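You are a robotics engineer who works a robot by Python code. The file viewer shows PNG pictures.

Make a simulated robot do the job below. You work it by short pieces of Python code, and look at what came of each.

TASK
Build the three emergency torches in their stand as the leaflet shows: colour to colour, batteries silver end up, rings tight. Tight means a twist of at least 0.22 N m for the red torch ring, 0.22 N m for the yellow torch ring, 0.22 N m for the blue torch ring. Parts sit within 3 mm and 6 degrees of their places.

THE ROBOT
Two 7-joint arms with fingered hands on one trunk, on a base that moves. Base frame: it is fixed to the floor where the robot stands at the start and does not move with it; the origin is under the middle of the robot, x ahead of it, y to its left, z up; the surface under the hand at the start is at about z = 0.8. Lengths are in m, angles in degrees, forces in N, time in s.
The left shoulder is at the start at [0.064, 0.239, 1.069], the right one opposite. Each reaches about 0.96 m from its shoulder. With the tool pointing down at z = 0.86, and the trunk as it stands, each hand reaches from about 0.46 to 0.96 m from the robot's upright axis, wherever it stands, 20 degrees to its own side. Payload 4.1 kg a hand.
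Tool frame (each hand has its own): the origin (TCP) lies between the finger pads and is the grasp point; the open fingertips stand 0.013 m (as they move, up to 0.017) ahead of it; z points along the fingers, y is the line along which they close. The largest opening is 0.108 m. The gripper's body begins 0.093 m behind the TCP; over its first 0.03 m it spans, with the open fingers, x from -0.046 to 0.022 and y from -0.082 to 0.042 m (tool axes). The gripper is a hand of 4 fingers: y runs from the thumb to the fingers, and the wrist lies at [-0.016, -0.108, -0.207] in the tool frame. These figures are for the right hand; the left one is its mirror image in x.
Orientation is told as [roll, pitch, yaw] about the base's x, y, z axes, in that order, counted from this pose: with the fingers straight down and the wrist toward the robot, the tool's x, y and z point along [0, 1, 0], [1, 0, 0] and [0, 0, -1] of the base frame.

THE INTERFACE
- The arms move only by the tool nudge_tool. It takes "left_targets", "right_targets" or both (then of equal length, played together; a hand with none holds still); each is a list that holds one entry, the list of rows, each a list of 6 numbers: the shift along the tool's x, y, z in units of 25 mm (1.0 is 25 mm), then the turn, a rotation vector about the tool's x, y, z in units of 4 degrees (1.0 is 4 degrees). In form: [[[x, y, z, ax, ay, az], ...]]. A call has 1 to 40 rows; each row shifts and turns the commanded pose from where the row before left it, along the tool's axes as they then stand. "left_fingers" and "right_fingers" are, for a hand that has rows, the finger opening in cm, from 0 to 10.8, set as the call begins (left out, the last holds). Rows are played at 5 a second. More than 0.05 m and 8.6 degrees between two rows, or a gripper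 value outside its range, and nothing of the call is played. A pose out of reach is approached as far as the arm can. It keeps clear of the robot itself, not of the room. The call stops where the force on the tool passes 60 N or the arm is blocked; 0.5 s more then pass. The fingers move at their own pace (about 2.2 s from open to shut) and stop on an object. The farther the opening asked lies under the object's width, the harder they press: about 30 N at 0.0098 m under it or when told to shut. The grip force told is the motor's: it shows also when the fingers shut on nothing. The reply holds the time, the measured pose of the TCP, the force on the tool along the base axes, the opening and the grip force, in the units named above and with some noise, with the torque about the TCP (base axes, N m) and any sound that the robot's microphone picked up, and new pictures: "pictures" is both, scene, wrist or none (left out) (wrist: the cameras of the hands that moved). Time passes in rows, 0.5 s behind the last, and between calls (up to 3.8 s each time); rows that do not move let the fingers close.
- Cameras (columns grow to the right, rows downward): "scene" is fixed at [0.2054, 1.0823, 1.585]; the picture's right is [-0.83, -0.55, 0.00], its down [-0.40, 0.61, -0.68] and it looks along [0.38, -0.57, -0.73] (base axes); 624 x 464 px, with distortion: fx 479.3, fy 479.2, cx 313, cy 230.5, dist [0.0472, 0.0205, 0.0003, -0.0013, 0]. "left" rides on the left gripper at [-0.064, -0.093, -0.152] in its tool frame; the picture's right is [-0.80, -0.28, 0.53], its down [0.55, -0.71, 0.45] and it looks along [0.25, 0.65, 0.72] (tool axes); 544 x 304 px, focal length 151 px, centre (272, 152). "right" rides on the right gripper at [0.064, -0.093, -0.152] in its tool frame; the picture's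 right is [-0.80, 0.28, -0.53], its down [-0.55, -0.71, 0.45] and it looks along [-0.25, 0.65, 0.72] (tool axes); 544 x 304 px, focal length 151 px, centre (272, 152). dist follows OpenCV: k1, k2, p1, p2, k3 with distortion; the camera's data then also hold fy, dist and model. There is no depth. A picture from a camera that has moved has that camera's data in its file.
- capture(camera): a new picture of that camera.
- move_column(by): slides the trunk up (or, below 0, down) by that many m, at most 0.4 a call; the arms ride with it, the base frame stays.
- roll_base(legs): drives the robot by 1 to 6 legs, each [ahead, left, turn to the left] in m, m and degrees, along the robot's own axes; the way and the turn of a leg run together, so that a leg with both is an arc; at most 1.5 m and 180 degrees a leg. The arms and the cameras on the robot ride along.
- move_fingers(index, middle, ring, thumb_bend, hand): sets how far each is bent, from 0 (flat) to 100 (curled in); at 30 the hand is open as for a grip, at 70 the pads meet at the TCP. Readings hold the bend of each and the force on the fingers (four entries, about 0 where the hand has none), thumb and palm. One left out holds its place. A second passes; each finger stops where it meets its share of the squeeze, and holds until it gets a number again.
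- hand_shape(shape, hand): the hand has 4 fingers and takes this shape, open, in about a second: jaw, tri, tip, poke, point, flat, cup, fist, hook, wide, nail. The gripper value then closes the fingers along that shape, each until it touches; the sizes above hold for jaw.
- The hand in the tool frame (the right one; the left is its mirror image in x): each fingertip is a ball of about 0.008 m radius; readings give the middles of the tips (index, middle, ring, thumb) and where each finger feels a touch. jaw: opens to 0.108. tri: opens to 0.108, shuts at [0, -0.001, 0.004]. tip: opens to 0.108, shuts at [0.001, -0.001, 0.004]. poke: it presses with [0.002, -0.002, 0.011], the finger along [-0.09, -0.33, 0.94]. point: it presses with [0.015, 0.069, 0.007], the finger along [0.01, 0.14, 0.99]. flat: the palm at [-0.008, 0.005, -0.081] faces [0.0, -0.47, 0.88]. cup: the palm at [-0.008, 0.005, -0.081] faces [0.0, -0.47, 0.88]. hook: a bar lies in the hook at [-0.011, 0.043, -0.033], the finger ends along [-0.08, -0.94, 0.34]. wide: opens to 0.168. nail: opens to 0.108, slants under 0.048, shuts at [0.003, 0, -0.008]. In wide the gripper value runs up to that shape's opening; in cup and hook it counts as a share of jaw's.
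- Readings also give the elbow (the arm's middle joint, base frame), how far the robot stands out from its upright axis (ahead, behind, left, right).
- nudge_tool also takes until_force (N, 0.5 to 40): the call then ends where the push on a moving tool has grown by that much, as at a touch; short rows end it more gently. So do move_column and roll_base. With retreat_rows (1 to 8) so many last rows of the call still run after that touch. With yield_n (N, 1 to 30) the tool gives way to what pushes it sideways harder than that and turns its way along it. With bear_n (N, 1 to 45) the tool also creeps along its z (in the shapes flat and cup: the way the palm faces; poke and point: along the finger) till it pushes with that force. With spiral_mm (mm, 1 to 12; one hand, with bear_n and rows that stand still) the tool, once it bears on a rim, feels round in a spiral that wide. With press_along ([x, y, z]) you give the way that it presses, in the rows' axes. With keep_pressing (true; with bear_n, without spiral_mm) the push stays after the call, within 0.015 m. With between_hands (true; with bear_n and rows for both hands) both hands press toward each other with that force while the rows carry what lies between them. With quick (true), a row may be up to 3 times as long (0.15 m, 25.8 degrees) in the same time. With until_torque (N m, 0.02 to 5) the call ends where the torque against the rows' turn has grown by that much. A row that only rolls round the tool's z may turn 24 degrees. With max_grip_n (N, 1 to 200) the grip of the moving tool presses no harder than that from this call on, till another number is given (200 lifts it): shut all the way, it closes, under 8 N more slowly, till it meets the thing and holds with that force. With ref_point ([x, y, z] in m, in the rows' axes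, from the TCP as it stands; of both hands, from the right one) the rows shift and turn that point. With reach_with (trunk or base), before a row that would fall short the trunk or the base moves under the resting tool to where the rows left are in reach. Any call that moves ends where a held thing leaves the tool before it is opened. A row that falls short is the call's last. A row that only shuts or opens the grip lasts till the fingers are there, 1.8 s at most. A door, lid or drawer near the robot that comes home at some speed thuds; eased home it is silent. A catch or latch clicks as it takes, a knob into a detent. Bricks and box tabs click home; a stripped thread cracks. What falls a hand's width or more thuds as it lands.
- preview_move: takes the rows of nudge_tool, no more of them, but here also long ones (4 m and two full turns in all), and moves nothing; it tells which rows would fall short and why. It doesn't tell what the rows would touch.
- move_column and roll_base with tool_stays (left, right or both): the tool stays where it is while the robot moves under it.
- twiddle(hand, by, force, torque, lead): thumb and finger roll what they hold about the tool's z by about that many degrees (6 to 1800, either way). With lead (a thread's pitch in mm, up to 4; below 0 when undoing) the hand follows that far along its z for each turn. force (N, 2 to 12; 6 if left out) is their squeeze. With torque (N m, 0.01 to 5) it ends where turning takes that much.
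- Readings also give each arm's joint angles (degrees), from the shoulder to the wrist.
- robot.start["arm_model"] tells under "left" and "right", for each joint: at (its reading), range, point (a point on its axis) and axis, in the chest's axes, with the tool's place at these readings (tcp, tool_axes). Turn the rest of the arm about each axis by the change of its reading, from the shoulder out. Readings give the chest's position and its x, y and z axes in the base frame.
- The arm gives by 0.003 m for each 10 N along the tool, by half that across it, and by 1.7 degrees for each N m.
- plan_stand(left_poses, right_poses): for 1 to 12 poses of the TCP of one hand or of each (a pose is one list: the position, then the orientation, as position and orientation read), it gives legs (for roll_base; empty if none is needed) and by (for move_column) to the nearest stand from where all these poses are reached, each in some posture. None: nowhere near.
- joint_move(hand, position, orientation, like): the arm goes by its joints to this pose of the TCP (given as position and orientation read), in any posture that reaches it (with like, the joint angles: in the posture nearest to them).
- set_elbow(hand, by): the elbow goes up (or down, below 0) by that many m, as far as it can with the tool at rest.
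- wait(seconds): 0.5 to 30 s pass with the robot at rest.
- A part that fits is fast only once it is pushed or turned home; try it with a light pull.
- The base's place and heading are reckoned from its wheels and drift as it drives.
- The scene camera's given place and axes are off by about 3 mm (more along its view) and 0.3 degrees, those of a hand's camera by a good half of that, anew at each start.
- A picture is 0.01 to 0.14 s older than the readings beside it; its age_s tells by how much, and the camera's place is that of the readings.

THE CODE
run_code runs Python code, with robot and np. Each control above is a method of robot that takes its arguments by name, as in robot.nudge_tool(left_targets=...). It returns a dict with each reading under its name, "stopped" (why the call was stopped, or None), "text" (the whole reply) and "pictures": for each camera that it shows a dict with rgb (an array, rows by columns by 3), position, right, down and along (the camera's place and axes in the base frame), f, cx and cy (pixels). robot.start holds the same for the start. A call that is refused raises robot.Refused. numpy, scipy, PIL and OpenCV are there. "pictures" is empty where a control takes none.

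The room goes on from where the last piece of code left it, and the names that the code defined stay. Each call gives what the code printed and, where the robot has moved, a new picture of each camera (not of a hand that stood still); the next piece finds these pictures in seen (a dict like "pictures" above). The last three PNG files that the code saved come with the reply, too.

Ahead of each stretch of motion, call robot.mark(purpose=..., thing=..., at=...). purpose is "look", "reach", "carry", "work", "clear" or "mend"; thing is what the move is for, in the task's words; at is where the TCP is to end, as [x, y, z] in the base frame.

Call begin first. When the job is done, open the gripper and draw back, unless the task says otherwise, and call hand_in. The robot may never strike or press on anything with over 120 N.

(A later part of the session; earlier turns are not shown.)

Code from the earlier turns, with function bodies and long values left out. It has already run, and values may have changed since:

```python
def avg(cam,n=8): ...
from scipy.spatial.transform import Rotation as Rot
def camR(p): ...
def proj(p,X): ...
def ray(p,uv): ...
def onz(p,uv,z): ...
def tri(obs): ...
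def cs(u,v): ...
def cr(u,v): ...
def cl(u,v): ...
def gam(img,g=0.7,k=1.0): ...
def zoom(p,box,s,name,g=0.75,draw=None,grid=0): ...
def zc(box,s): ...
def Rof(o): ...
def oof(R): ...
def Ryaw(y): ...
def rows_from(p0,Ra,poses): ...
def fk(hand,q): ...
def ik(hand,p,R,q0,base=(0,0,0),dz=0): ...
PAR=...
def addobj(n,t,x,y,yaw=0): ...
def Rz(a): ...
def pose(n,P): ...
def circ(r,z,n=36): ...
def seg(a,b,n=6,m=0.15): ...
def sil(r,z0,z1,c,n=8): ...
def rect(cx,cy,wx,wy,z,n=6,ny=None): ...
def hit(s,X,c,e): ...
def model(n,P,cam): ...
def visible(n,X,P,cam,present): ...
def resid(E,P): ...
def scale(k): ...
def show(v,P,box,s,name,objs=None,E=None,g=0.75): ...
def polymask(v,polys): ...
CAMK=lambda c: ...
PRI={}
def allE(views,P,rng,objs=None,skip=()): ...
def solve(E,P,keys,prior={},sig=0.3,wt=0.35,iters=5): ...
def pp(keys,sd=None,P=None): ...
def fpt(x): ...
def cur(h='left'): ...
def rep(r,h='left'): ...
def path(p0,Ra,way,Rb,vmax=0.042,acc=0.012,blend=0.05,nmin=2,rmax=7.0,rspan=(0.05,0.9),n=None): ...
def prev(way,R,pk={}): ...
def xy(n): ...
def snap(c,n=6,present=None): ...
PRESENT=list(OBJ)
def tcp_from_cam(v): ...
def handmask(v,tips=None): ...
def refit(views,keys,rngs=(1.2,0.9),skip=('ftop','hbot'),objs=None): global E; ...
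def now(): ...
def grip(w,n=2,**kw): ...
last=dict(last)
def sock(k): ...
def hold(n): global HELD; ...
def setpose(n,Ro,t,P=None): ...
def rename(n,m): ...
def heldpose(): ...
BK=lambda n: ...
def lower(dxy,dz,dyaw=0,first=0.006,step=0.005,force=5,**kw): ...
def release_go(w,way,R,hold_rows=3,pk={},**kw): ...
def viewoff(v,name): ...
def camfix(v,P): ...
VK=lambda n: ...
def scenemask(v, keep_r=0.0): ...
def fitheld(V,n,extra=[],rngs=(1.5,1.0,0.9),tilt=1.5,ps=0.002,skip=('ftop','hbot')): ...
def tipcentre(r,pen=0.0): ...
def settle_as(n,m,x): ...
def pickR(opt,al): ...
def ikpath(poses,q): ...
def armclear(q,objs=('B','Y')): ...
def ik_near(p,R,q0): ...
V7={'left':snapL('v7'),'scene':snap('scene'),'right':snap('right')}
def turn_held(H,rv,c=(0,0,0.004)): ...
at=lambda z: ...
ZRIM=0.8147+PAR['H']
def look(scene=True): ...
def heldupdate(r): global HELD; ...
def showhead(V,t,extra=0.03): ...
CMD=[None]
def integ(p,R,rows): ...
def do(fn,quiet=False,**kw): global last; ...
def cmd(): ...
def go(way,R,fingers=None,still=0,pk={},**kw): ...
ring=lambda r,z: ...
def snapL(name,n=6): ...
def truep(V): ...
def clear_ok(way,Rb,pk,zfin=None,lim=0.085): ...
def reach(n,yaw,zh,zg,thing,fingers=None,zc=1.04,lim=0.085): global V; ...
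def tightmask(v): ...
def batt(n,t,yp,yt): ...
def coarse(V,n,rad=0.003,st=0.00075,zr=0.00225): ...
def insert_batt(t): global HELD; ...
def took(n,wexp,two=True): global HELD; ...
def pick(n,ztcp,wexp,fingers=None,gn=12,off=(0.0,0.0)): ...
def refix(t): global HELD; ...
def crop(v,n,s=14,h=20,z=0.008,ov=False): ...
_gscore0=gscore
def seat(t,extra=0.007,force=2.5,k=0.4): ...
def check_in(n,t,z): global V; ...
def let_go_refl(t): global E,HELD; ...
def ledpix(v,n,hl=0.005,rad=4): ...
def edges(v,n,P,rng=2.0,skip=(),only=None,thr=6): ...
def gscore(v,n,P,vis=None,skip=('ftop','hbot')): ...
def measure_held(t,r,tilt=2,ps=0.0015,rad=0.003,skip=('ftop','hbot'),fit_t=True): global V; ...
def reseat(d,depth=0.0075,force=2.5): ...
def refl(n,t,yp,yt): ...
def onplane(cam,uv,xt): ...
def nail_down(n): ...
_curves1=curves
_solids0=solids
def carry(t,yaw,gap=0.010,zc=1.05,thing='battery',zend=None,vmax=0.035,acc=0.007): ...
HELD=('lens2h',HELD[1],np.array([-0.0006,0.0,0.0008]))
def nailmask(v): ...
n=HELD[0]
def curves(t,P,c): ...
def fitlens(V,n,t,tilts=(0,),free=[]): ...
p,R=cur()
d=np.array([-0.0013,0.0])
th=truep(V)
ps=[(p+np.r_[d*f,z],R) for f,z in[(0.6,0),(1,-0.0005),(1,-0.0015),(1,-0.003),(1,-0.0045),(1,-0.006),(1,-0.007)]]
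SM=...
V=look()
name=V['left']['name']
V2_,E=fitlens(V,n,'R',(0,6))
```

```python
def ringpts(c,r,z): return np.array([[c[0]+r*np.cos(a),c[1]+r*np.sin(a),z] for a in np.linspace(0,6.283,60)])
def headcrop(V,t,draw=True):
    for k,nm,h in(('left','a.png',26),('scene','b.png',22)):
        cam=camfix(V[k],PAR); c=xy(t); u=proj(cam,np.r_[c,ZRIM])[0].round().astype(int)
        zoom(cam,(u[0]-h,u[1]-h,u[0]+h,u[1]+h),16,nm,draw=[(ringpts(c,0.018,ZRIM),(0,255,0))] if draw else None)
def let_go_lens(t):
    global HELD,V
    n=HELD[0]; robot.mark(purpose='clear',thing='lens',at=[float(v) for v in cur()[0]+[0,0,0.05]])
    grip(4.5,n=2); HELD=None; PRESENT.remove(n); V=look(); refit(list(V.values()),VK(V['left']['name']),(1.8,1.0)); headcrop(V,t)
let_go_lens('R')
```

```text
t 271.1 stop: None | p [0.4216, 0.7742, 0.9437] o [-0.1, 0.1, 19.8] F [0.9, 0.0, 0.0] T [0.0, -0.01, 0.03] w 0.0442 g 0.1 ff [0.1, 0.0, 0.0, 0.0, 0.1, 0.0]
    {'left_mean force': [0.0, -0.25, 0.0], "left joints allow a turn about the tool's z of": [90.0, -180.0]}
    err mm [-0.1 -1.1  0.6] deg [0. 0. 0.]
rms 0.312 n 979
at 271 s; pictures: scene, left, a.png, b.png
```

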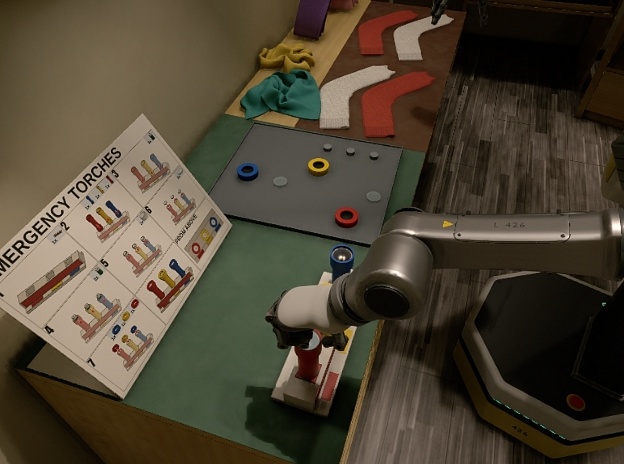

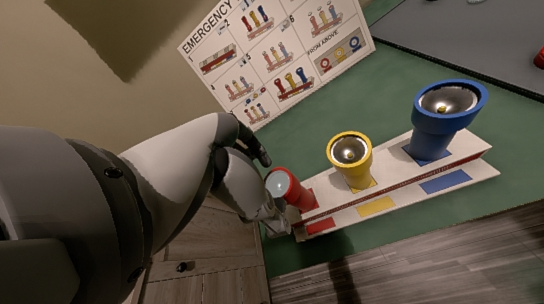

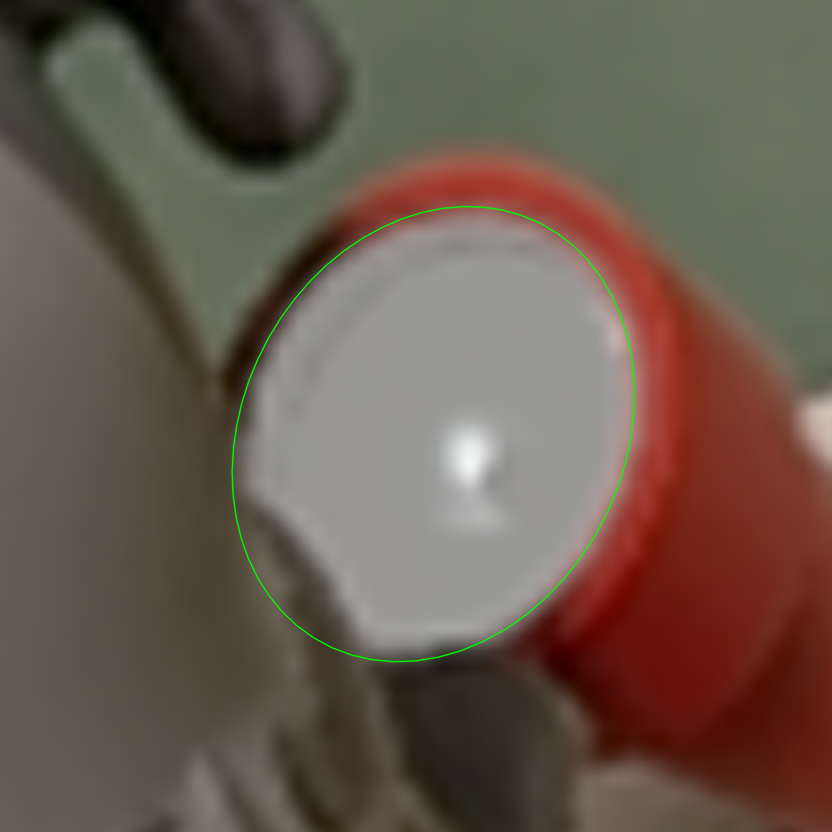

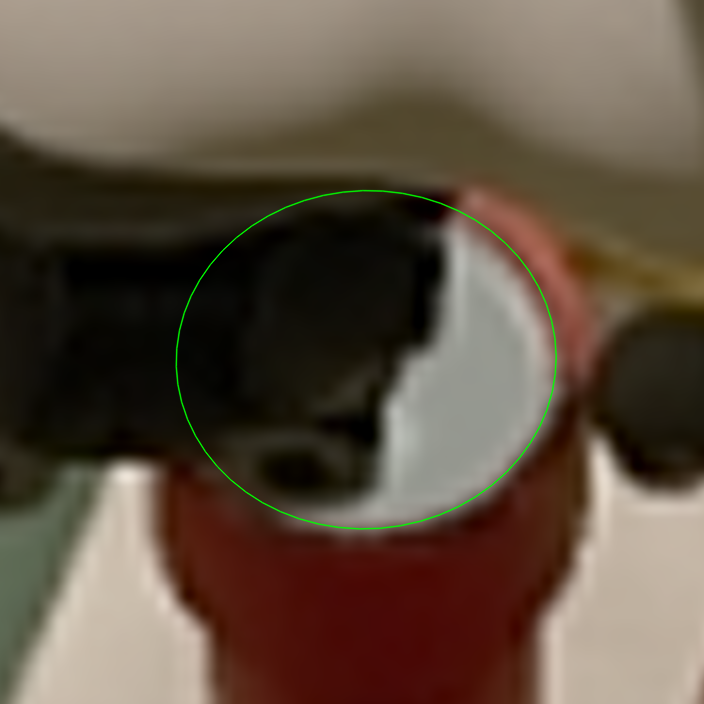

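```python
def lens_pick(n):
    if not nail_down(n): return False
    if last['left_force'][2]<0.8 and last['left_finger forces'][4]<0.3: do('nudge_tool',left_targets=[[[0.]*6]*4],bear_n=3)
    do('nudge_tool',left_targets=[[[0.]*6]*8],left_fingers=0,max_grip_n=5,bear_n=3)
    ff=last['left_finger forces']; return ff[0]>2.5 and ff[4]>2.5 and 0.022<last['left_grip_width']<0.035
def lens_carry(n,t,yaw):
    global HELD
    p,R=cur(); rename(n,n+'h'); HELD=(n+'h',R.T@np.eye(3),np.array([-0.0007,0.001,0.002])); Rb=Ryaw(yaw); tg=np.r_[xy(t),ZRIM+0.006]-Rb@HELD[2]
    lift=[(p+[0,0,z],R) for z in(0.004,0.01,0.018,0.026,0.034)]
    ps=lift+path(lift[-1][0],R,[[p[0],p[1],1.0],[tg[0],tg[1],1.0],tg],Rb,vmax=0.028,acc=0.005,blend=0.08,rspan=(0.15,0.85))
    rows=rows_from(p,R,ps)+[[0.]*6]*2; print('rows',len(rows))
    pv=robot.preview_move(left_targets=[rows])
    if 'every row' not in pv['text']: print(pv['text']); return False
    robot.mark(purpose='carry',thing='lens',at=[float(tg[0]),float(tg[1]),0.944])
    do('nudge_tool',left_targets=[rows]); return last['stopped'] is None and last['left_finger forces'][4]>1
def lens_look(t,tilts=(0,6)):
    global V,E
    heldpose(); n=HELD[0]; V=look(); refit(list(V.values()),VK(V['left']['name'])+[t+'.x',t+'.y'],(1.5,1.0),objs=[m for m in PRESENT if m!=n]); nailmask(V['left'])
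    V2_,E=fitlens(V,n,t,tilts); u=proj(camfix(V['scene'],PAR),pose(n,PAR)[1])[0].round().astype(int)
    show(V2_['left'],PAR,(255,160,305,215),16,'a.png',E=E);show(V2_['scene'],PAR,(u[0]-18,u[1]-17,u[0]+18,u[1]+17),22,'b.png',E=E)
if reach('lens1',30,0.842,0.812,'lens',zc=1.0) and lens_pick('lens1') and lens_carry('lens1','Y',16): lens_look('Y')
```

```text
rows 25 arm clearance 0.141 q [ 65.  62. -71.  90.  48. -70.  81.]
every row is in reach
t 276.6 stop: None | p [0.7646, 0.3897, 0.8446] o [-0.1, -0.1, 29.9] F [0.7, -0.2, -0.3] T [-0.01, 0.01, 0.0] w 0.0445 g 0.1 ff [0.1, 0.0, 0.0, 0.1, 0.0, 0.1]
    {"left joints allow a turn about the tool's z of": [110.0, -90.0]}
    err mm [-0.8  0.1  2.6] deg [-0.  -0.1 -0.1]
[ 64.1  62.7 -63.7  92.5  48.8 -75.8  77.9] [0.358 0.504 1.026] [0.133, 0.193, 0.264]
rms 0.32 n 900
lens1 shift [0.3 0.5] edge pts 50 true-cmd [-0.6  1.4  2.6]
t 278.1 stop: None | p [0.7662, 0.39, 0.8167] o [-0.1, 0.1, 30.3] F [0.0, 0.1, 0.4] T [-0.02, -0.01, 0.02] w 0.0445 g 0.1 ff [0.0, 0.0, 0.1, 0.0, 0.0, 0.1]
    {"left joints allow a turn about the tool's z of": [110.0, -90.0]}
    err mm [ 0.3  0.3 -0.3] deg [-0.1  0.   0.3]
t 279.6 stop: None | p [0.7668, 0.3894, 0.8095] o [-0.1, 0.1, 30.3] F [-0.2, 0.4, 0.8] T [0.0, -0.05, 0.02] w 0.0445 g 0.0 ff [1.3, 0.0, 0.0, 0.0, 0.1, 0.0]
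    {'left_mean force': [0.16, -0.18, 0.16], 'left_touch': [[-0.0043, 0.0274, 0.002], None, None, None], "left joints allow a turn about the tool's z of": [110.0, -90.0]}
[[-0.0011, 0.0299, -0.008], [0.0092, -0.0038, -0.0508], [0.0269, -0.0077, -0.0602], [0.0012, -0.0301, -0.0095]]
t 282.4 stop: None | p [0.7666, 0.3894, 0.8091] o [-0.1, 0.1, 30.3] F [1.1, 1.0, 3.1] T [-0.01, 0.01, 0.02] w 0.0281 g 5.0 ff [4.6, 0.1, 0.0, 0.0, 4.6, 0.0]
    {'left_mean force': [0.03, 0.21, 2.86], 'left_touch': [[-0.0013, 0.0168, -0.0032], None, None, [0.0012, -0.0169, -0.0028]], "left joints allow a turn about the tool's z of": [110.0, -90.0]}
rows 33
t 289.5 stop: None | p [0.4451, 0.6897, 0.9487] o [0.0, -0.1, 16.1] F [0.0, -0.1, -0.7] T [-0.04, 0.0, 0.0] w 0.0245 g 3.1 ff [3.0, 0.0, 0.1, 0.0, 2.9, 0.0]
    {'left_mean force': [0.1, -0.07, 0.03], 'left_touch': [[-0.0031, 0.0176, 0.0007], None, None, [-0.0033, -0.0171, 0.0003]], "left joints allow a turn about the tool's z of": [180.0, -150.0]}
    err mm [ 2.1  1.7 -3. ] deg [ 0.  -0.1  0.1]
rms 0.294 n 1073
coarse [(359, [1.5, -2.2, 0.8]), (356, [1.5, -2.2, 0.0]), (354, [0.8, -2.2, 0.8])] at 0: 269
0 score 367 rms 0.28 bottom-rim [ 2.5 -1.5  4.6] normal in tool [-0.03 -0.   -1.  ] in tool [-3.8  1.   1.6] []
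coarse [(335, [1.5, -2.2, 0.0]), (333, [1.5, -2.2, 0.8]), (331, [2.3, -2.2, 0.0])] at 0: 263
6 score 346 rms 0.26 bottom-rim [ 2.7 -1.6  4.2] normal in tool [-0.09  0.01 -1.  ] in tool [-3.9  1.2  2. ] []
at 289 s; pictures: scene, left, a.png, b.png
```

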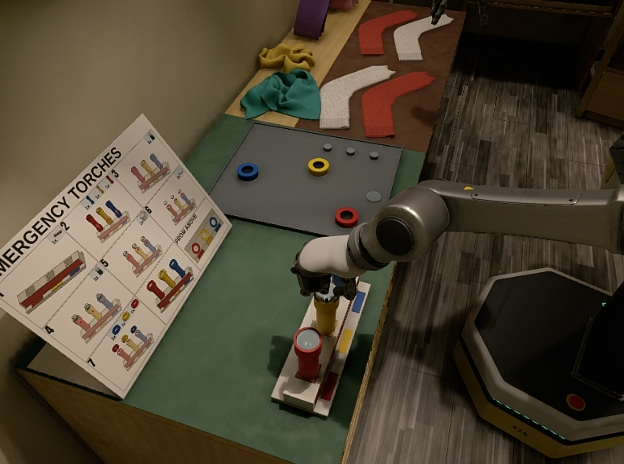

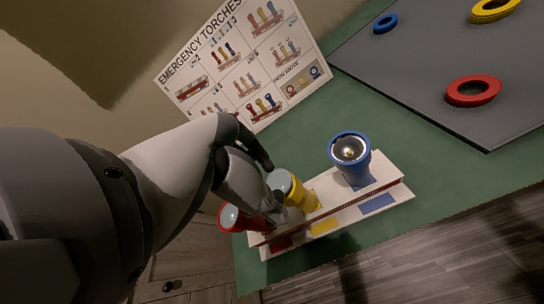

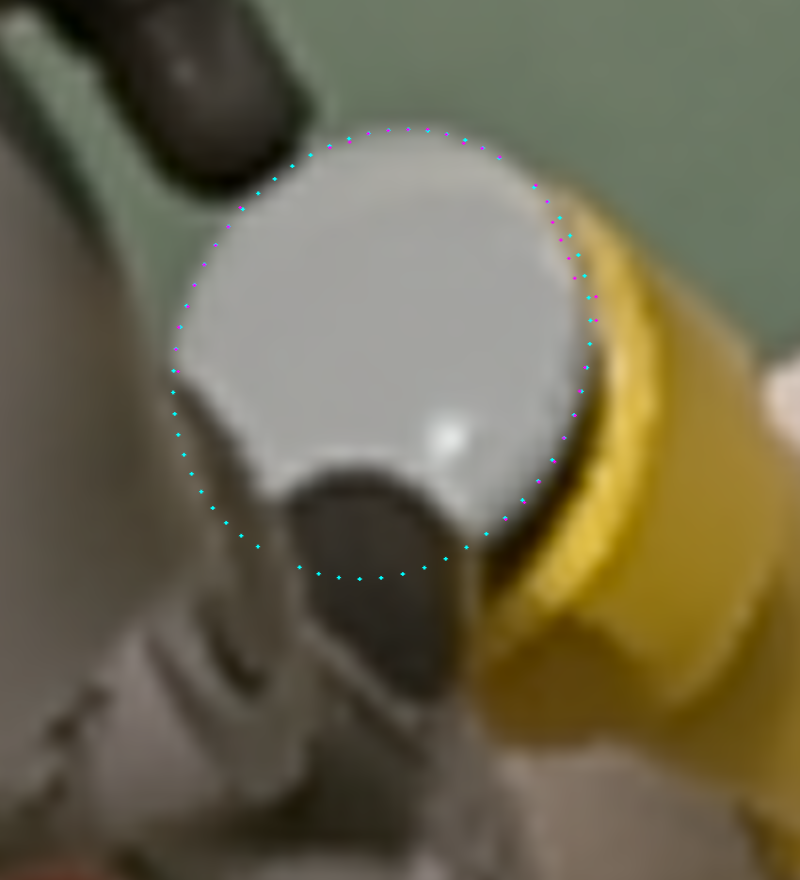

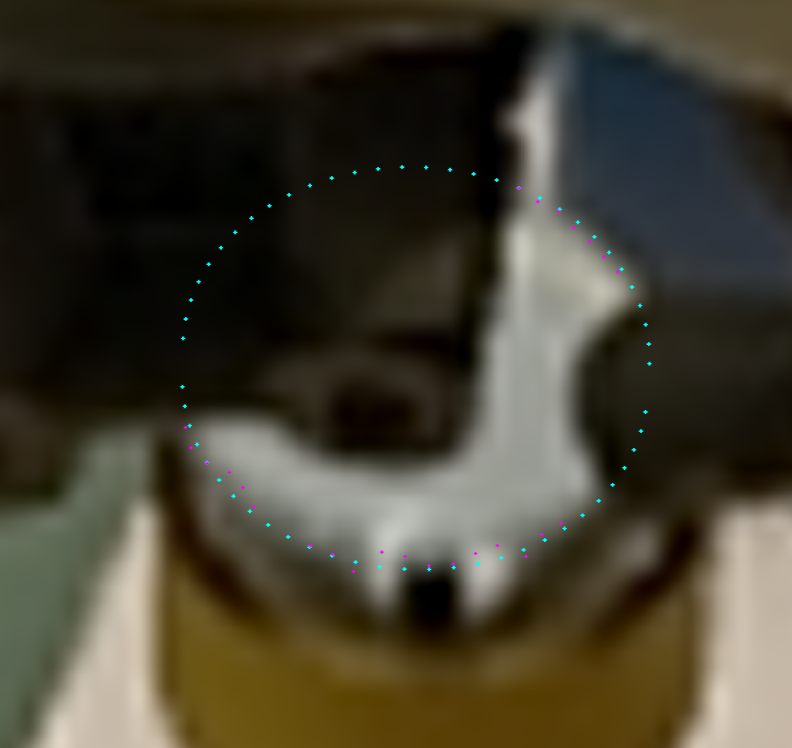

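```python
def lens_place(t):
    n=HELD[0]
    for it in range(3):
        d=xy(t)-xy(n); gap=PAR[n+'.z']-ZRIM; p,R=cur()
        if np.linalg.norm(d)<0.0013: break
        dz=-max(gap-0.0025,0); do('nudge_tool',left_targets=[rows_from(p,R,[(p+np.r_[d,dz]*f,R) for f in(0.4,0.8,1)])+[[0.]*6]])
        lens_look(t)
    d=xy(t)-xy(n); gap=PAR[n+'.z']-ZRIM; p,R=cur()
    if np.linalg.norm(d)>0.0016: return False
    zs=np.linspace(0,-gap-0.004,int((gap+0.004)/0.0014)+2)[1:]
    do('nudge_tool',left_targets=[rows_from(p,R,[(p+np.r_[d,z],R) for z in zs])],until_force=1.5)
    lens_look(t); return True
print(lens_place('Y'))
```

```text
t 290.5 stop: None | p [0.4427, 0.6921, 0.9469] o [0.0, -0.1, 16.1] F [0.0, 0.1, -1.0] T [-0.01, 0.06, 0.01] w 0.0245 g 3.0 ff [3.0, 0.0, 0.1, 0.0, 3.0, 0.0]
    {'left_touch': [[-0.0036, 0.018, 0.0013], None, None, [-0.0028, -0.0173, -0.0002]], "left joints allow a turn about the tool's z of": [180.0, -150.0]}
    err mm [0.1 0.9 0.3] deg [-0. -0.  0.]
rms 0.294 n 1075
coarse [(383, [1.5, -2.2, 0.8]), (382, [0.8, -2.2, 1.5]), (377, [1.5, -2.2, 1.5])] at 0: 252
0 score 392 rms 0.28 bottom-rim [-0.5  0.2  3.5] normal in tool [-0.01  0.   -1.  ] in tool [-4.   0.5  0.8] []
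coarse [(361, [0.8, -2.2, 2.3]), (359, [2.3, -1.5, -0.7]), (359, [0.0, -2.2, 2.3])] at 0: 262
6 score 373 rms 0.37 bottom-rim [-1.1  0.2  4.5] normal in tool [-0.08  0.01 -1.  ] in tool [-3.9 -0.2 -0.1] []
t 292.3 stop: stopped in row 6 (left hand): the force on the tool changed by as much as was asked; the commanded pose now lies on the row's line, as far along as the tool got | p [0.4424, 0.6916, 0.9431] o [0.0, -0.1, 16.1] F [0.0, -0.7, 1.7] T [-0.07, -0.04, -0.03] w 0.0251 g 3.0 ff [4.5, 0.0, 0.0, 0.1, 4.0, 0.0]
    {'left_touch': [[-0.0043, 0.0173, 0.0013], None, None, [-0.0032, -0.0164, 0.0007]], "left joints allow a turn about the tool's z of": [180.0, -150.0]}
rms 0.299 n 1072
coarse [(323, [2.3, -2.2, 0.0]), (319, [1.5, -2.2, 0.0]), (317, [2.3, -2.2, -0.7])] at 0: 253
0 score 319 rms 0.22 bottom-rim [ 0.3 -0.  -2.1] normal in tool [-0.  0. -1.] in tool [-3.9  1.8  2.1] []
coarse [(322, [2.3, -2.2, 0.0]), (317, [1.5, -2.2, 0.8]), (316, [2.3, -2.2, -0.7])] at 0: 239
6 score 344 rms 0.35 bottom-rim [ 0.4 -0.2 -1.8] normal in tool [-0.09  0.05 -1.  ] in tool [-4.2  1.9  1.8] []
True
at 292 s; pictures: scene, left, a.png, b.png
```

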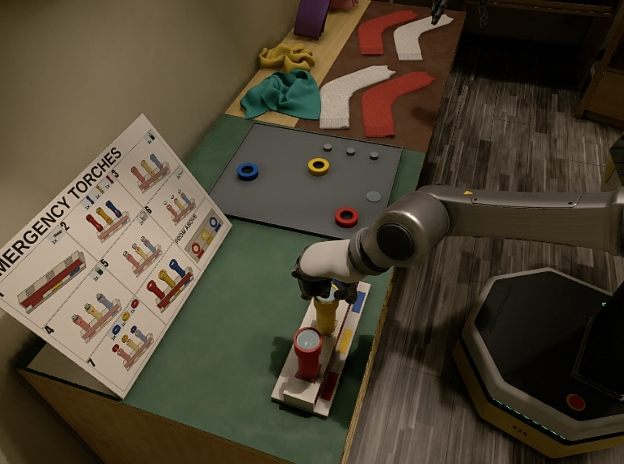

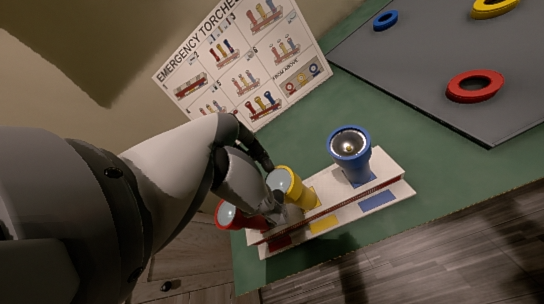

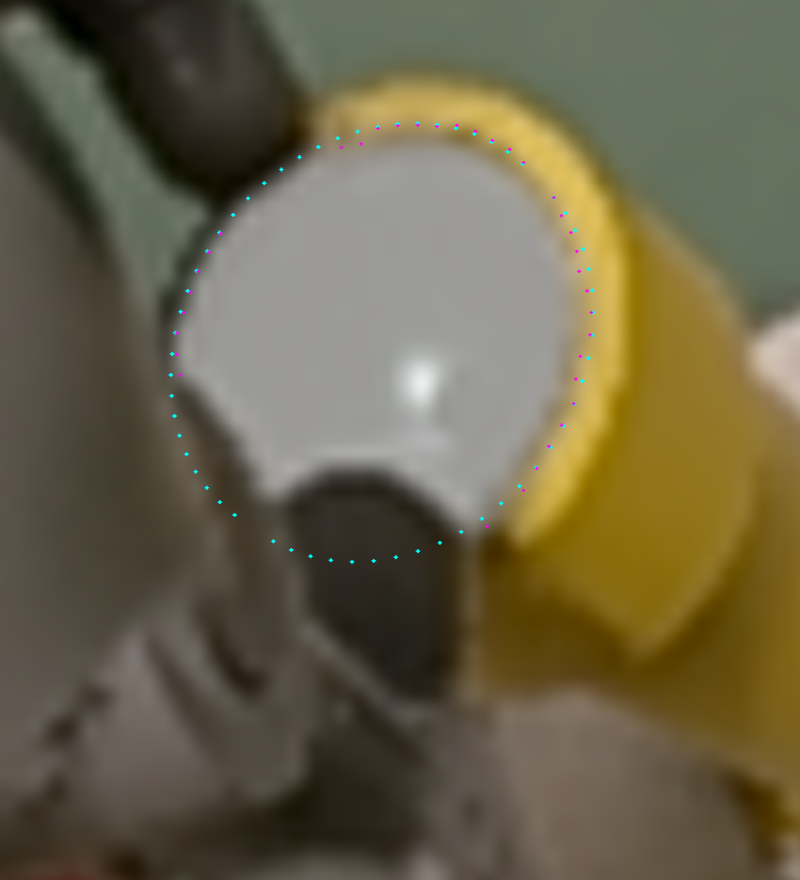

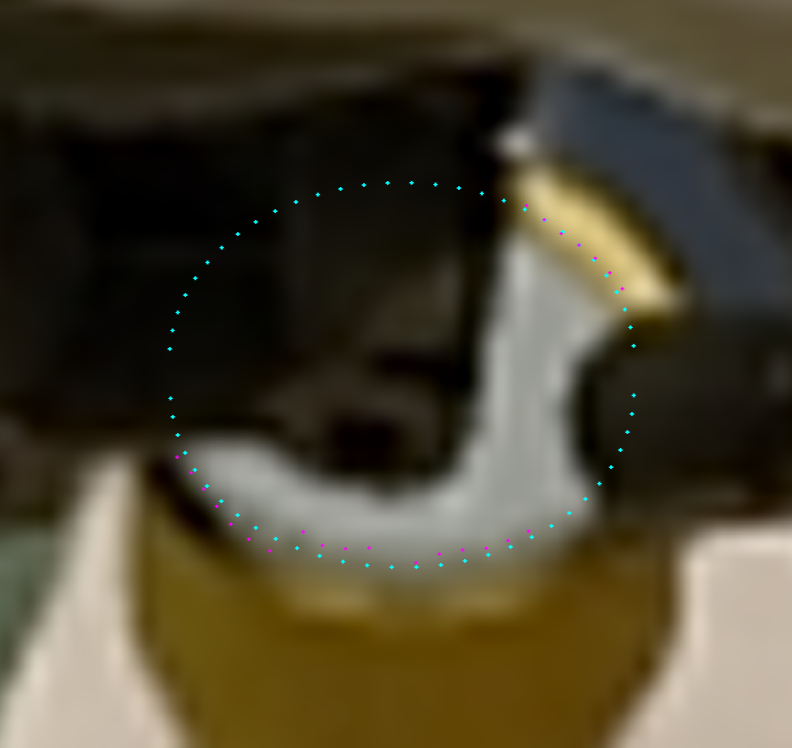

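```python
let_go_lens('Y')
```

```text
t 293.8 stop: None | p [0.4406, 0.6902, 0.9427] o [0.0, -0.1, 16.1] F [-0.2, 0.3, 0.1] T [-0.03, 0.0, 0.02] w 0.0478 g 0.1 ff [0.1, 0.0, 0.0, 0.0, 0.0, 0.0]
    {'left_mean force': [-0.09, -0.22, 0.9], "left joints allow a turn about the tool's z of": [180.0, -150.0]}
    err mm [-1.8 -1.4 -0.4] deg [0. 0. 0.]
rms 0.313 n 1106
at 294 s; pictures: scene, left, a.png, b.png
```

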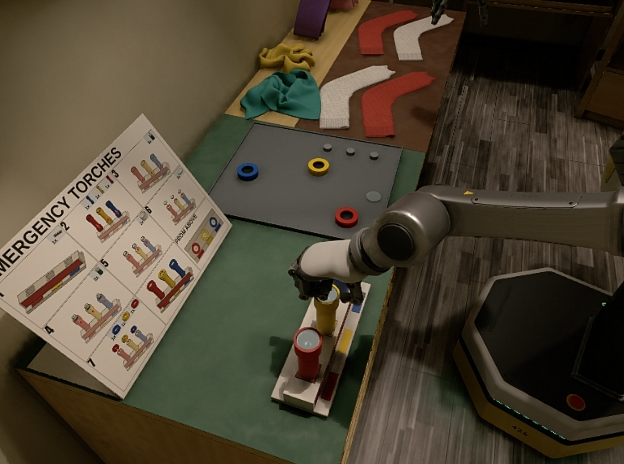

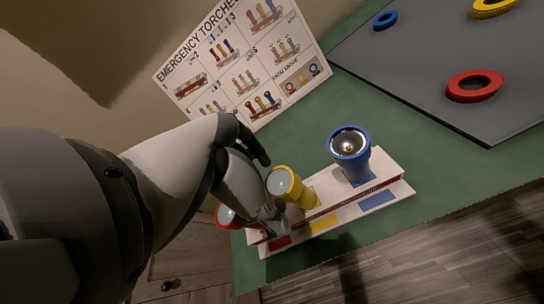

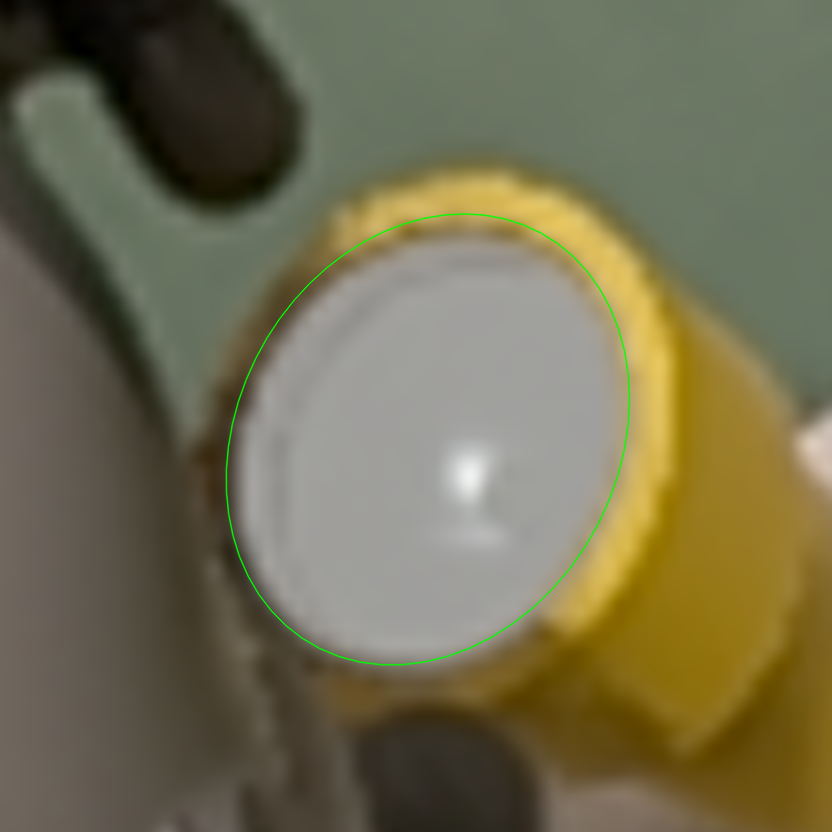

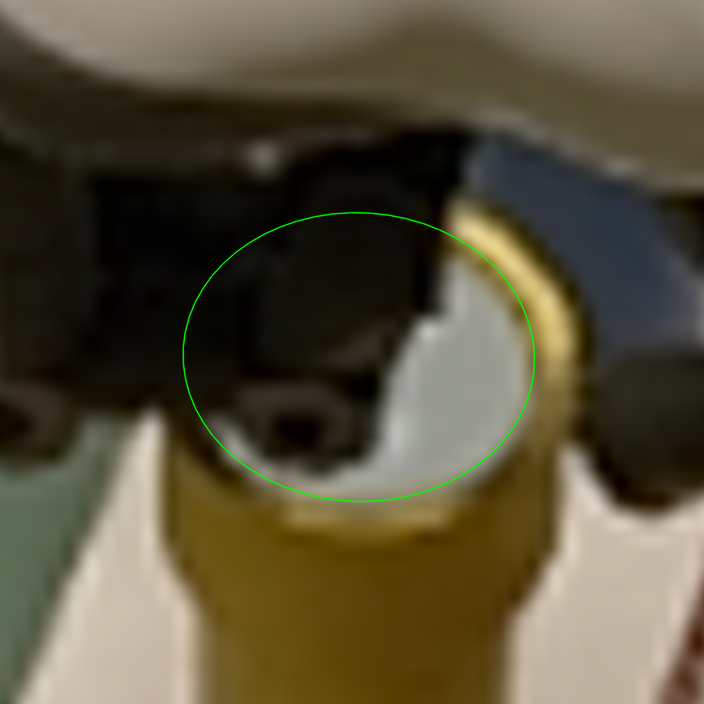

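```python
if reach('lens3',-52,0.842,0.812,'lens',zc=1.0,fingers=4.5):
    show(V['left'],PAR,(235,145,335,250),9,'c.png')
    if lens_pick('lens3') and lens_carry('lens3','B',2): lens_look('B')
```

```text
rows 23 arm clearance 0.153 q [ 51.  87. -61. 126.  87. -40.  -1.]
every row is in reach
t 298.8 stop: None | p [0.5473, 0.3114, 0.8421] o [-0.1, 0.1, -52.4] F [0.0, 0.3, -0.2] T [-0.02, 0.0, -0.02] w 0.0477 g 0.1 ff [0.0, 0.0, 0.1, 0.0, 0.0, 0.0]
    {"left joints allow a turn about the tool's z of": [190.0, -140.0]}
    err mm [-1.3 -0.8  0.1] deg [ 0.   0.1 -0.4]
[ 51.8  89.3 -55.9 127.5  91.4 -44.   -1.9] [0.217 0.598 1.089] [0.152, 0.208, 0.267]
rms 0.321 n 767
lens3 shift [ 0.4 -0.5] edge pts 39 true-cmd [-2.4  0.8  1. ]
t 300.0 stop: None | p [0.5489, 0.3093, 0.8164] o [-0.1, 0.1, -52.5] F [0.4, 0.0, -0.3] T [-0.01, 0.0, 0.01] w 0.0477 g 0.1 ff [0.0, 0.1, 0.1, 0.0, 0.1, 0.1]
    {"left joints allow a turn about the tool's z of": [190.0, -140.0]}
    err mm [ 0.3 -2.1 -0.6] deg [ 0.   0.1 -0.5]
t 301.4 stop: None | p [0.5482, 0.3104, 0.8098] o [-0.1, 0.1, -52.5] F [0.0, -0.5, 0.4] T [0.0, 0.01, -0.01] w 0.0477 g 0.0 ff [0.0, 0.0, 0.1, 0.0, 0.0, 0.1]
    {'left_mean force': [-0.04, 0.08, 0.22], "left joints allow a turn about the tool's z of": [190.0, -140.0]}
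[[0.0, 0.0317, -0.0088], [0.0101, -0.0045, -0.0509], [0.0273, -0.0083, -0.0595], [0.0012, -0.031, -0.0089]]
t 302.7 stop: None | p [0.5476, 0.3112, 0.808] o [0.0, 0.0, -52.5] F [-0.6, 1.1, 3.8] T [-0.07, 0.02, -0.01] w 0.0406 g 0.0 ff [3.1, 0.0, 0.0, 0.1, 1.4, 0.0]
    {'left_mean force': [-0.07, 0.36, 1.82], 'left_touch': [[-0.0041, 0.025, 0.001], None, None, [-0.0039, -0.0263, 0.0007]], "left joints allow a turn about the tool's z of": [190.0, -140.0]}
t 304.8 stop: None | p [0.5487, 0.3104, 0.8087] o [0.0, 0.0, -52.5] F [-0.1, 0.4, 2.0] T [-0.02, -0.02, 0.02] w 0.0284 g 5.2 ff [4.0, 0.0, 0.0, 0.1, 4.1, 0.0]
    {'left_mean force': [0.56, -0.8, 2.81], 'left_touch': [[-0.0016, 0.0176, -0.0028], None, None, [0.0016, -0.0167, -0.0026]], "left joints allow a turn about the tool's z of": [190.0, -140.0]}
rows 28
t 310.5 stop: None | p [0.4623, 0.6007, 0.9512] o [-0.1, 0.1, 2.5] F [-0.1, 1.5, 0.1] T [0.03, -0.02, 0.02] w 0.0277 g 3.1 ff [2.6, 0.0, 0.0, 0.0, 2.5, 0.1]
    {'left_mean force': [0.41, 0.37, -0.34], 'left_touch': [[-0.0003, 0.0192, 0.0004], None, None, [0.0025, -0.0152, -0.001]], "left joints allow a turn about the tool's z of": [190.0, -140.0]}
    err mm [-2.7 -0.4 -0.5] deg [-0.1  0.1  0.5]
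rms 0.316 n 1196
coarse [(456, [2.3, 0.8, 0.8]), (449, [2.3, 0.8, 1.5]), (445, [2.3, 0.0, 0.8])] at 0: 331
0 score 423 rms 0.27 bottom-rim [-1.7  0.   6.1] normal in tool [-0.02  0.   -1.  ] in tool [-0.6  2.1  1.4] []
coarse [(446, [2.3, 0.8, 0.8]), (438, [2.3, 0.8, 1.5]), (437, [2.3, 0.8, 0.0])] at 0: 340
6 score 424 rms 0.28 bottom-rim [-1.6  0.2  6.1] normal in tool [-0.07  0.02 -1.  ] in tool [-0.5  2.2  1.4] []
at 311 s; pictures: scene, left, c.png, a.png, b.png
```

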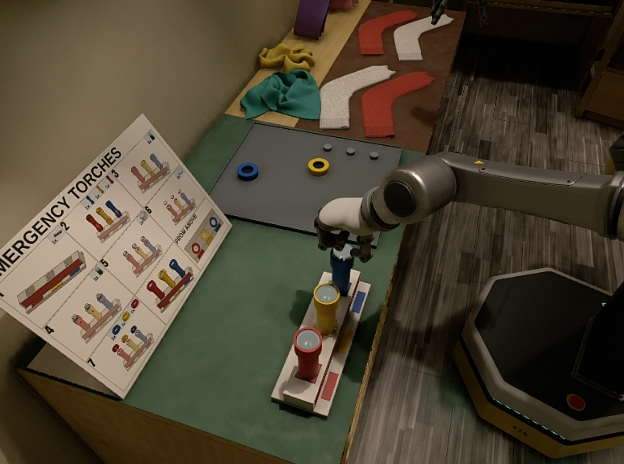

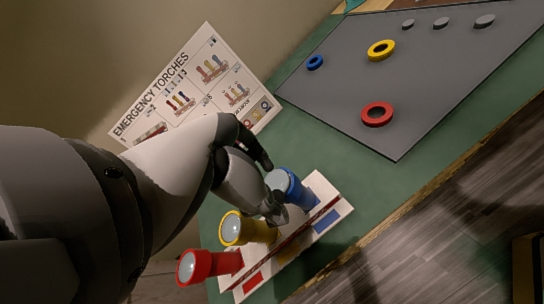

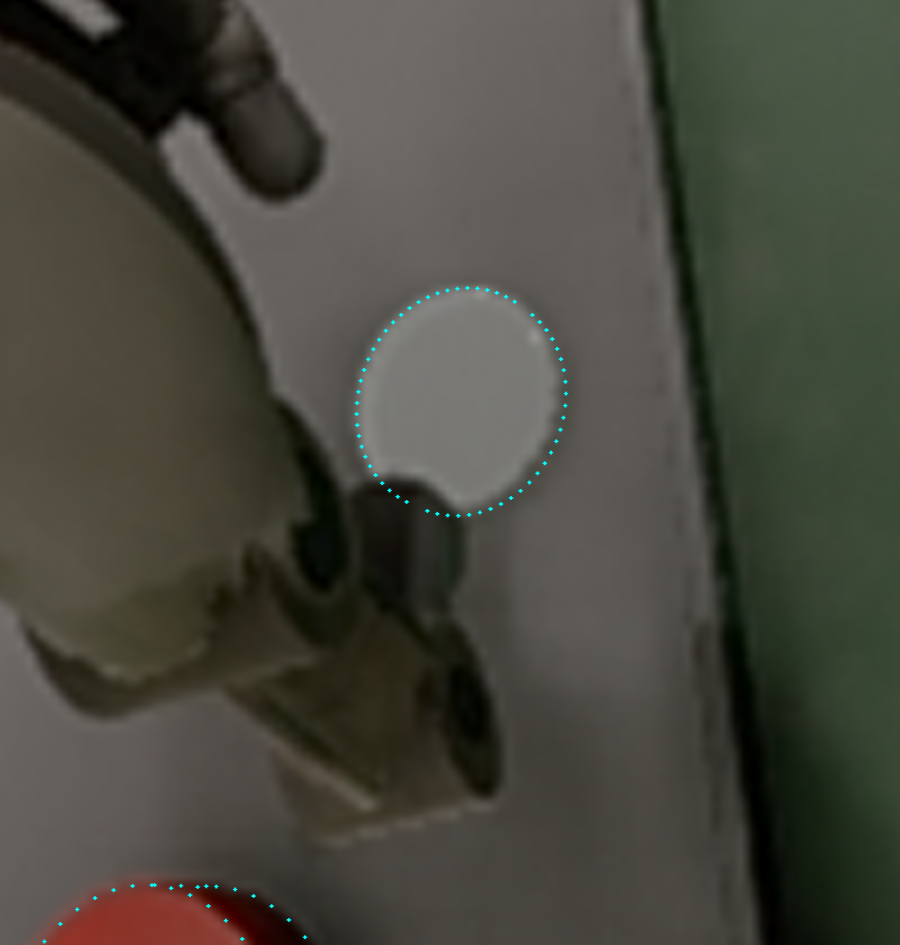

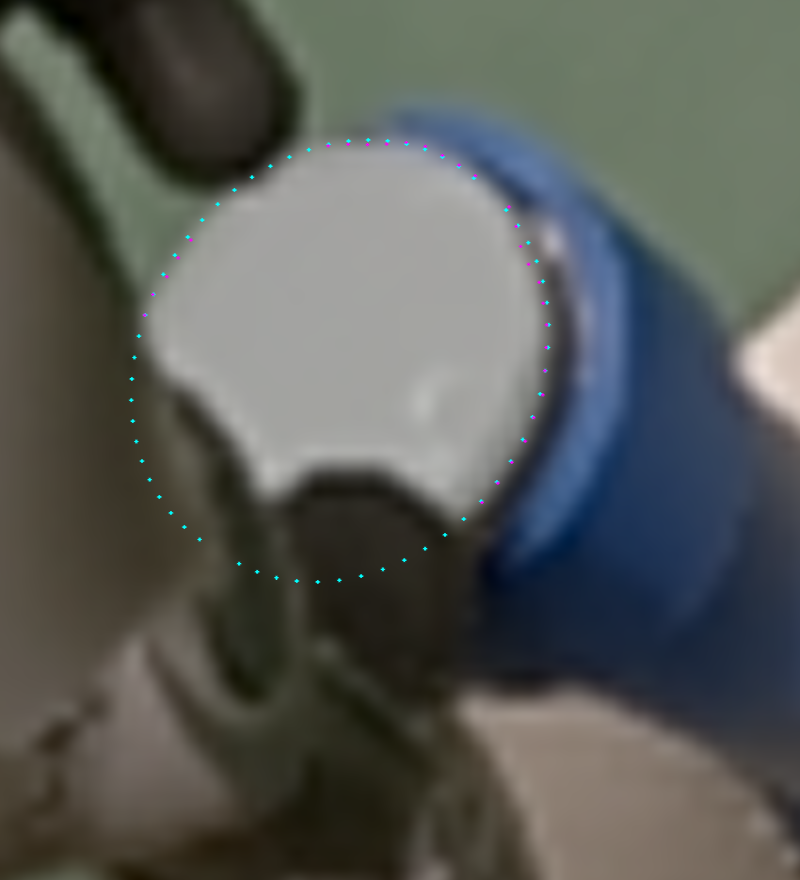

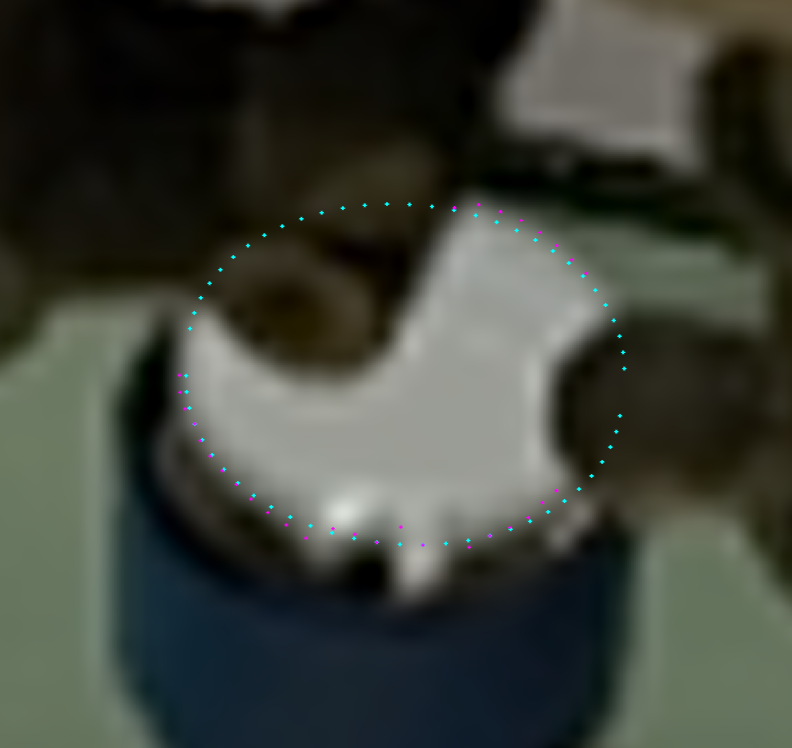

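```python
ok=lens_place('B'); n=HELD[0]; print(ok,(xy(n)-xy('B'))*1000,(PAR[n+'.z']-ZRIM)*1000)
if ok and np.linalg.norm(xy(n)-xy('B'))<0.0011 and PAR[n+'.z']-ZRIM<-0.0007: let_go_lens('B')
```

```text
t 311.6 stop: None | p [0.4648, 0.6, 0.9469] o [-0.1, 0.0, 2.5] F [-0.1, 0.9, -1.0] T [-0.02, 0.05, -0.02] w 0.0277 g 2.9 ff [2.6, 0.0, 0.0, 0.0, 2.5, 0.0]
    {'left_touch': [[-0.0004, 0.019, -0.0007], None, None, [0.0024, -0.0167, -0.001]], "left joints allow a turn about the tool's z of": [190.0, -140.0]}
    err mm [-1.  -0.8 -1.1] deg [-0.1 -0.   0.3]
rms 0.314 n 1202
coarse [(449, [2.3, 0.8, 0.8]), (447, [2.3, 0.8, 1.5]), (446, [1.5, 0.8, 1.5])] at 0: 330
0 score 412 rms 0.16 bottom-rim [-0.1 -0.2  2.5] normal in tool [-0.01  0.01 -1.  ] in tool [-0.6  1.8  0.8] []
coarse [(434, [2.3, 0.8, 1.5]), (430, [2.3, 0.8, 0.8]), (428, [1.5, 0.8, 2.3])] at 0: 329
6 score 422 rms 0.2 bottom-rim [-0.1 -0.   2.6] normal in tool [-0.06  0.01 -1.  ] in tool [-0.5  1.8  0.7] []
t 313.2 stop: stopped in row 5 (left hand): the force on the tool changed by as much as was asked; the commanded pose now lies on the row's line, as far along as the tool got | p [0.4644, 0.5998, 0.9436] o [-0.1, 0.0, 2.5] F [0.4, 0.3, 1.5] T [-0.02, -0.02, -0.02] w 0.0281 g 3.3 ff [3.8, 0.0, 0.0, 0.0, 2.9, 0.0]
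    {'left_touch': [[-0.0018, 0.0189, 0.0004], None, None, [0.0018, -0.0155, -0.0009]], "left joints allow a turn about the tool's z of": [190.0, -140.0]}
rms 0.315 n 1205
coarse [(485, [2.3, 0.0, 0.8]), (480, [2.3, 0.8, 0.8]), (477, [1.5, 0.0, 1.5])] at 0: 350
0 score 436 rms 0.17 bottom-rim [ 0.3 -0.4 -0.7] normal in tool [-0.01  0.   -1.  ] in tool [-0.7  1.9  0.9] []
coarse [(475, [2.3, 0.8, 0.8]), (472, [2.3, 0.8, 0.0]), (469, [1.5, 0.8, 1.5])] at 0: 366
6 score 447 rms 0.18 bottom-rim [ 0.3 -0.2 -0.8] normal in tool [-0.05  0.01 -1.  ] in tool [-0.6  1.9  0.9] []
True [ 0.3149 -0.2326] -0.7638647236403173
t 314.6 stop: None | p [0.4632, 0.6007, 0.9427] o [-0.1, 0.0, 2.5] F [0.0, -0.1, -0.4] T [0.02, 0.0, -0.01] w 0.0456 g 0.1 ff [0.0, 0.0, 0.1, 0.0, 0.1, 0.1]
    {'left_mean force': [-0.31, -0.12, 0.15], "left joints allow a turn about the tool's z of": [190.0, -140.0]}
    err mm [-1.2  0.9 -0.9] deg [0. 0. 0.]
rms 0.318 n 1209
at 315 s; pictures: scene, left, a.png, b.png
```

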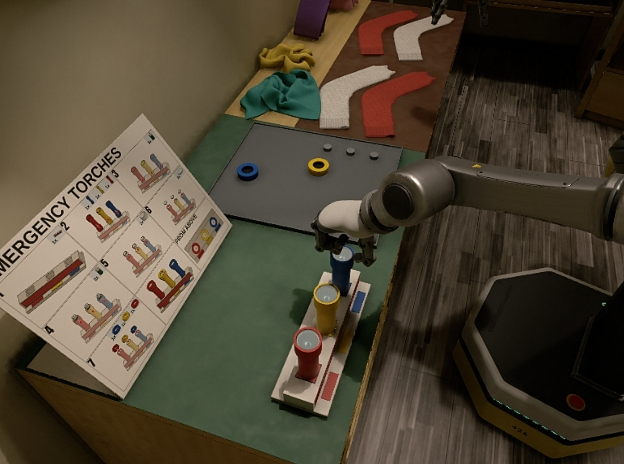

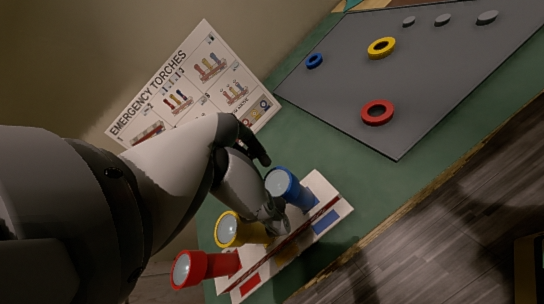

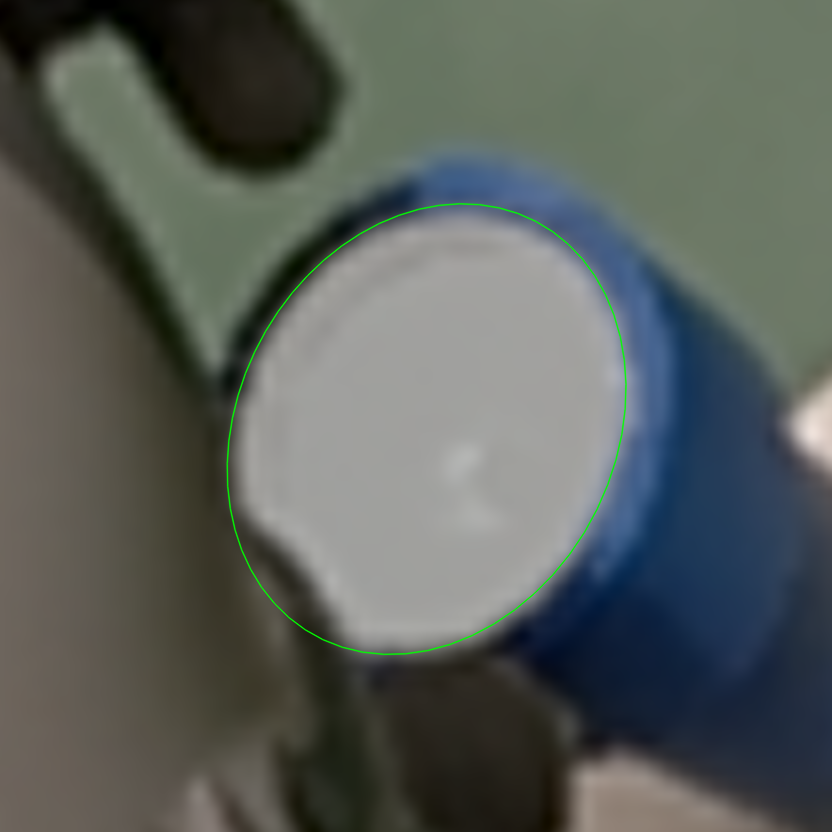

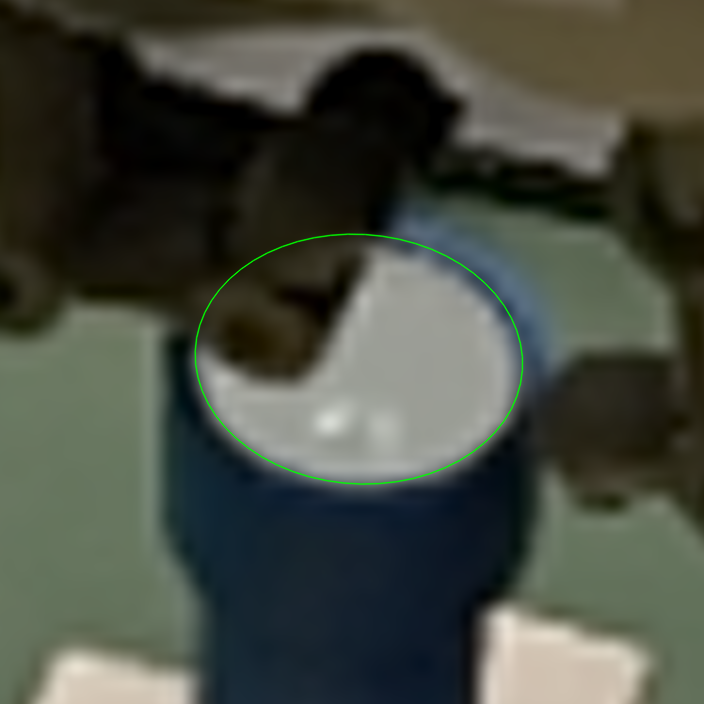

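```python
p,R=cmd(); Rb=Ryaw(18); tg=np.r_[xy('ringR'),0.895]; way=[[p[0],p[1],1.0],[tg[0],tg[1],1.0],tg]; pk=dict(vmax=0.033,acc=0.006,blend=0.06,rspan=(0.12,0.8))
if clear_ok(way,Rb,pk,0.825) and prev(way+[np.r_[xy('ringR'),0.824]],Rb,pk):
    robot.mark(purpose='reach',thing='red torch ring',at=[float(tg[0]),float(tg[1]),0.8245])
    go(way,Rb,pk=pk); do('hand_shape',shape='tri',hand='left')
    go([np.r_[xy('ringR'),0.858]],Rb,fingers=6.8,still=2,pk=dict(vmax=0.01,acc=0.005)); print(last['left_fingertips'],armclear(np.array(last['left_joint angles']),('B','Y','R')))
    V=look(); sd=refit(list(V.values()),VK(V['left']['name']),(1.5,1.0)); print(truep(V)-cmd()[0]); CMD[0]=(0.5*(cmd()[0]+truep(V)),cmd()[1])
    show(V['left'],PAR,(250,150,340,240),11,'a.png'); zoom(V7['left'],(380,40,475,115),11,'b.png');
```

```text
rows 15 arm clearance 0.176 q [ 45.  90. -61. 130.  42. -65.  85.]
every row is in reach
t 318.1 stop: None | p [0.5628, 0.4117, 0.896] o [0.1, -0.1, 17.7] F [0.4, -0.7, -0.8] T [0.02, 0.04, -0.01] w 0.0456 g 0.1 ff [0.0, 0.0, 0.0, 0.0, 0.1, 0.0]
    {"left joints allow a turn about the tool's z of": [240.0, -100.0]}
    err mm [-1.1  0.3  1. ] deg [ 0.1 -0.1 -0.3]
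t 319.0 stop: None | p [0.5632, 0.4116, 0.8964] o [0.1, -0.1, 17.7] F [-0.3, 0.5, -1.1] T [-0.04, -0.03, -0.02] w 0.1015 g 0.0 ff [0.0, 0.0, 0.1, 0.0, 0.0, 0.1]
t 320.9 stop: None | p [0.5662, 0.4118, 0.8585] o [0.1, -0.1, 17.7] F [0.3, 1.0, -0.6] T [-0.03, 0.03, 0.01] w 0.067 g 0.0 ff [0.0, 0.1, 0.0, 0.0, 0.0, 0.0]
    {'left_mean force': [0.1, -0.18, -0.15], "left joints allow a turn about the tool's z of": [240.0, -90.0]}
    err mm [2.3 0.4 0.5] deg [ 0.1 -0.1 -0.3]
[[-0.0091, 0.0409, 0.0041], [0.0098, 0.0404, 0.0043], [0.0264, -0.0075, -0.059], [0.004, -0.0415, 0.0033]] (array([0.186, 0.606, 1.105]), [0.196, 0.243, 0.293])
rms 0.294 n 1002
[0.0004 0.0009 0.0012]
at 321 s; pictures: scene, left, a.png, b.png
```

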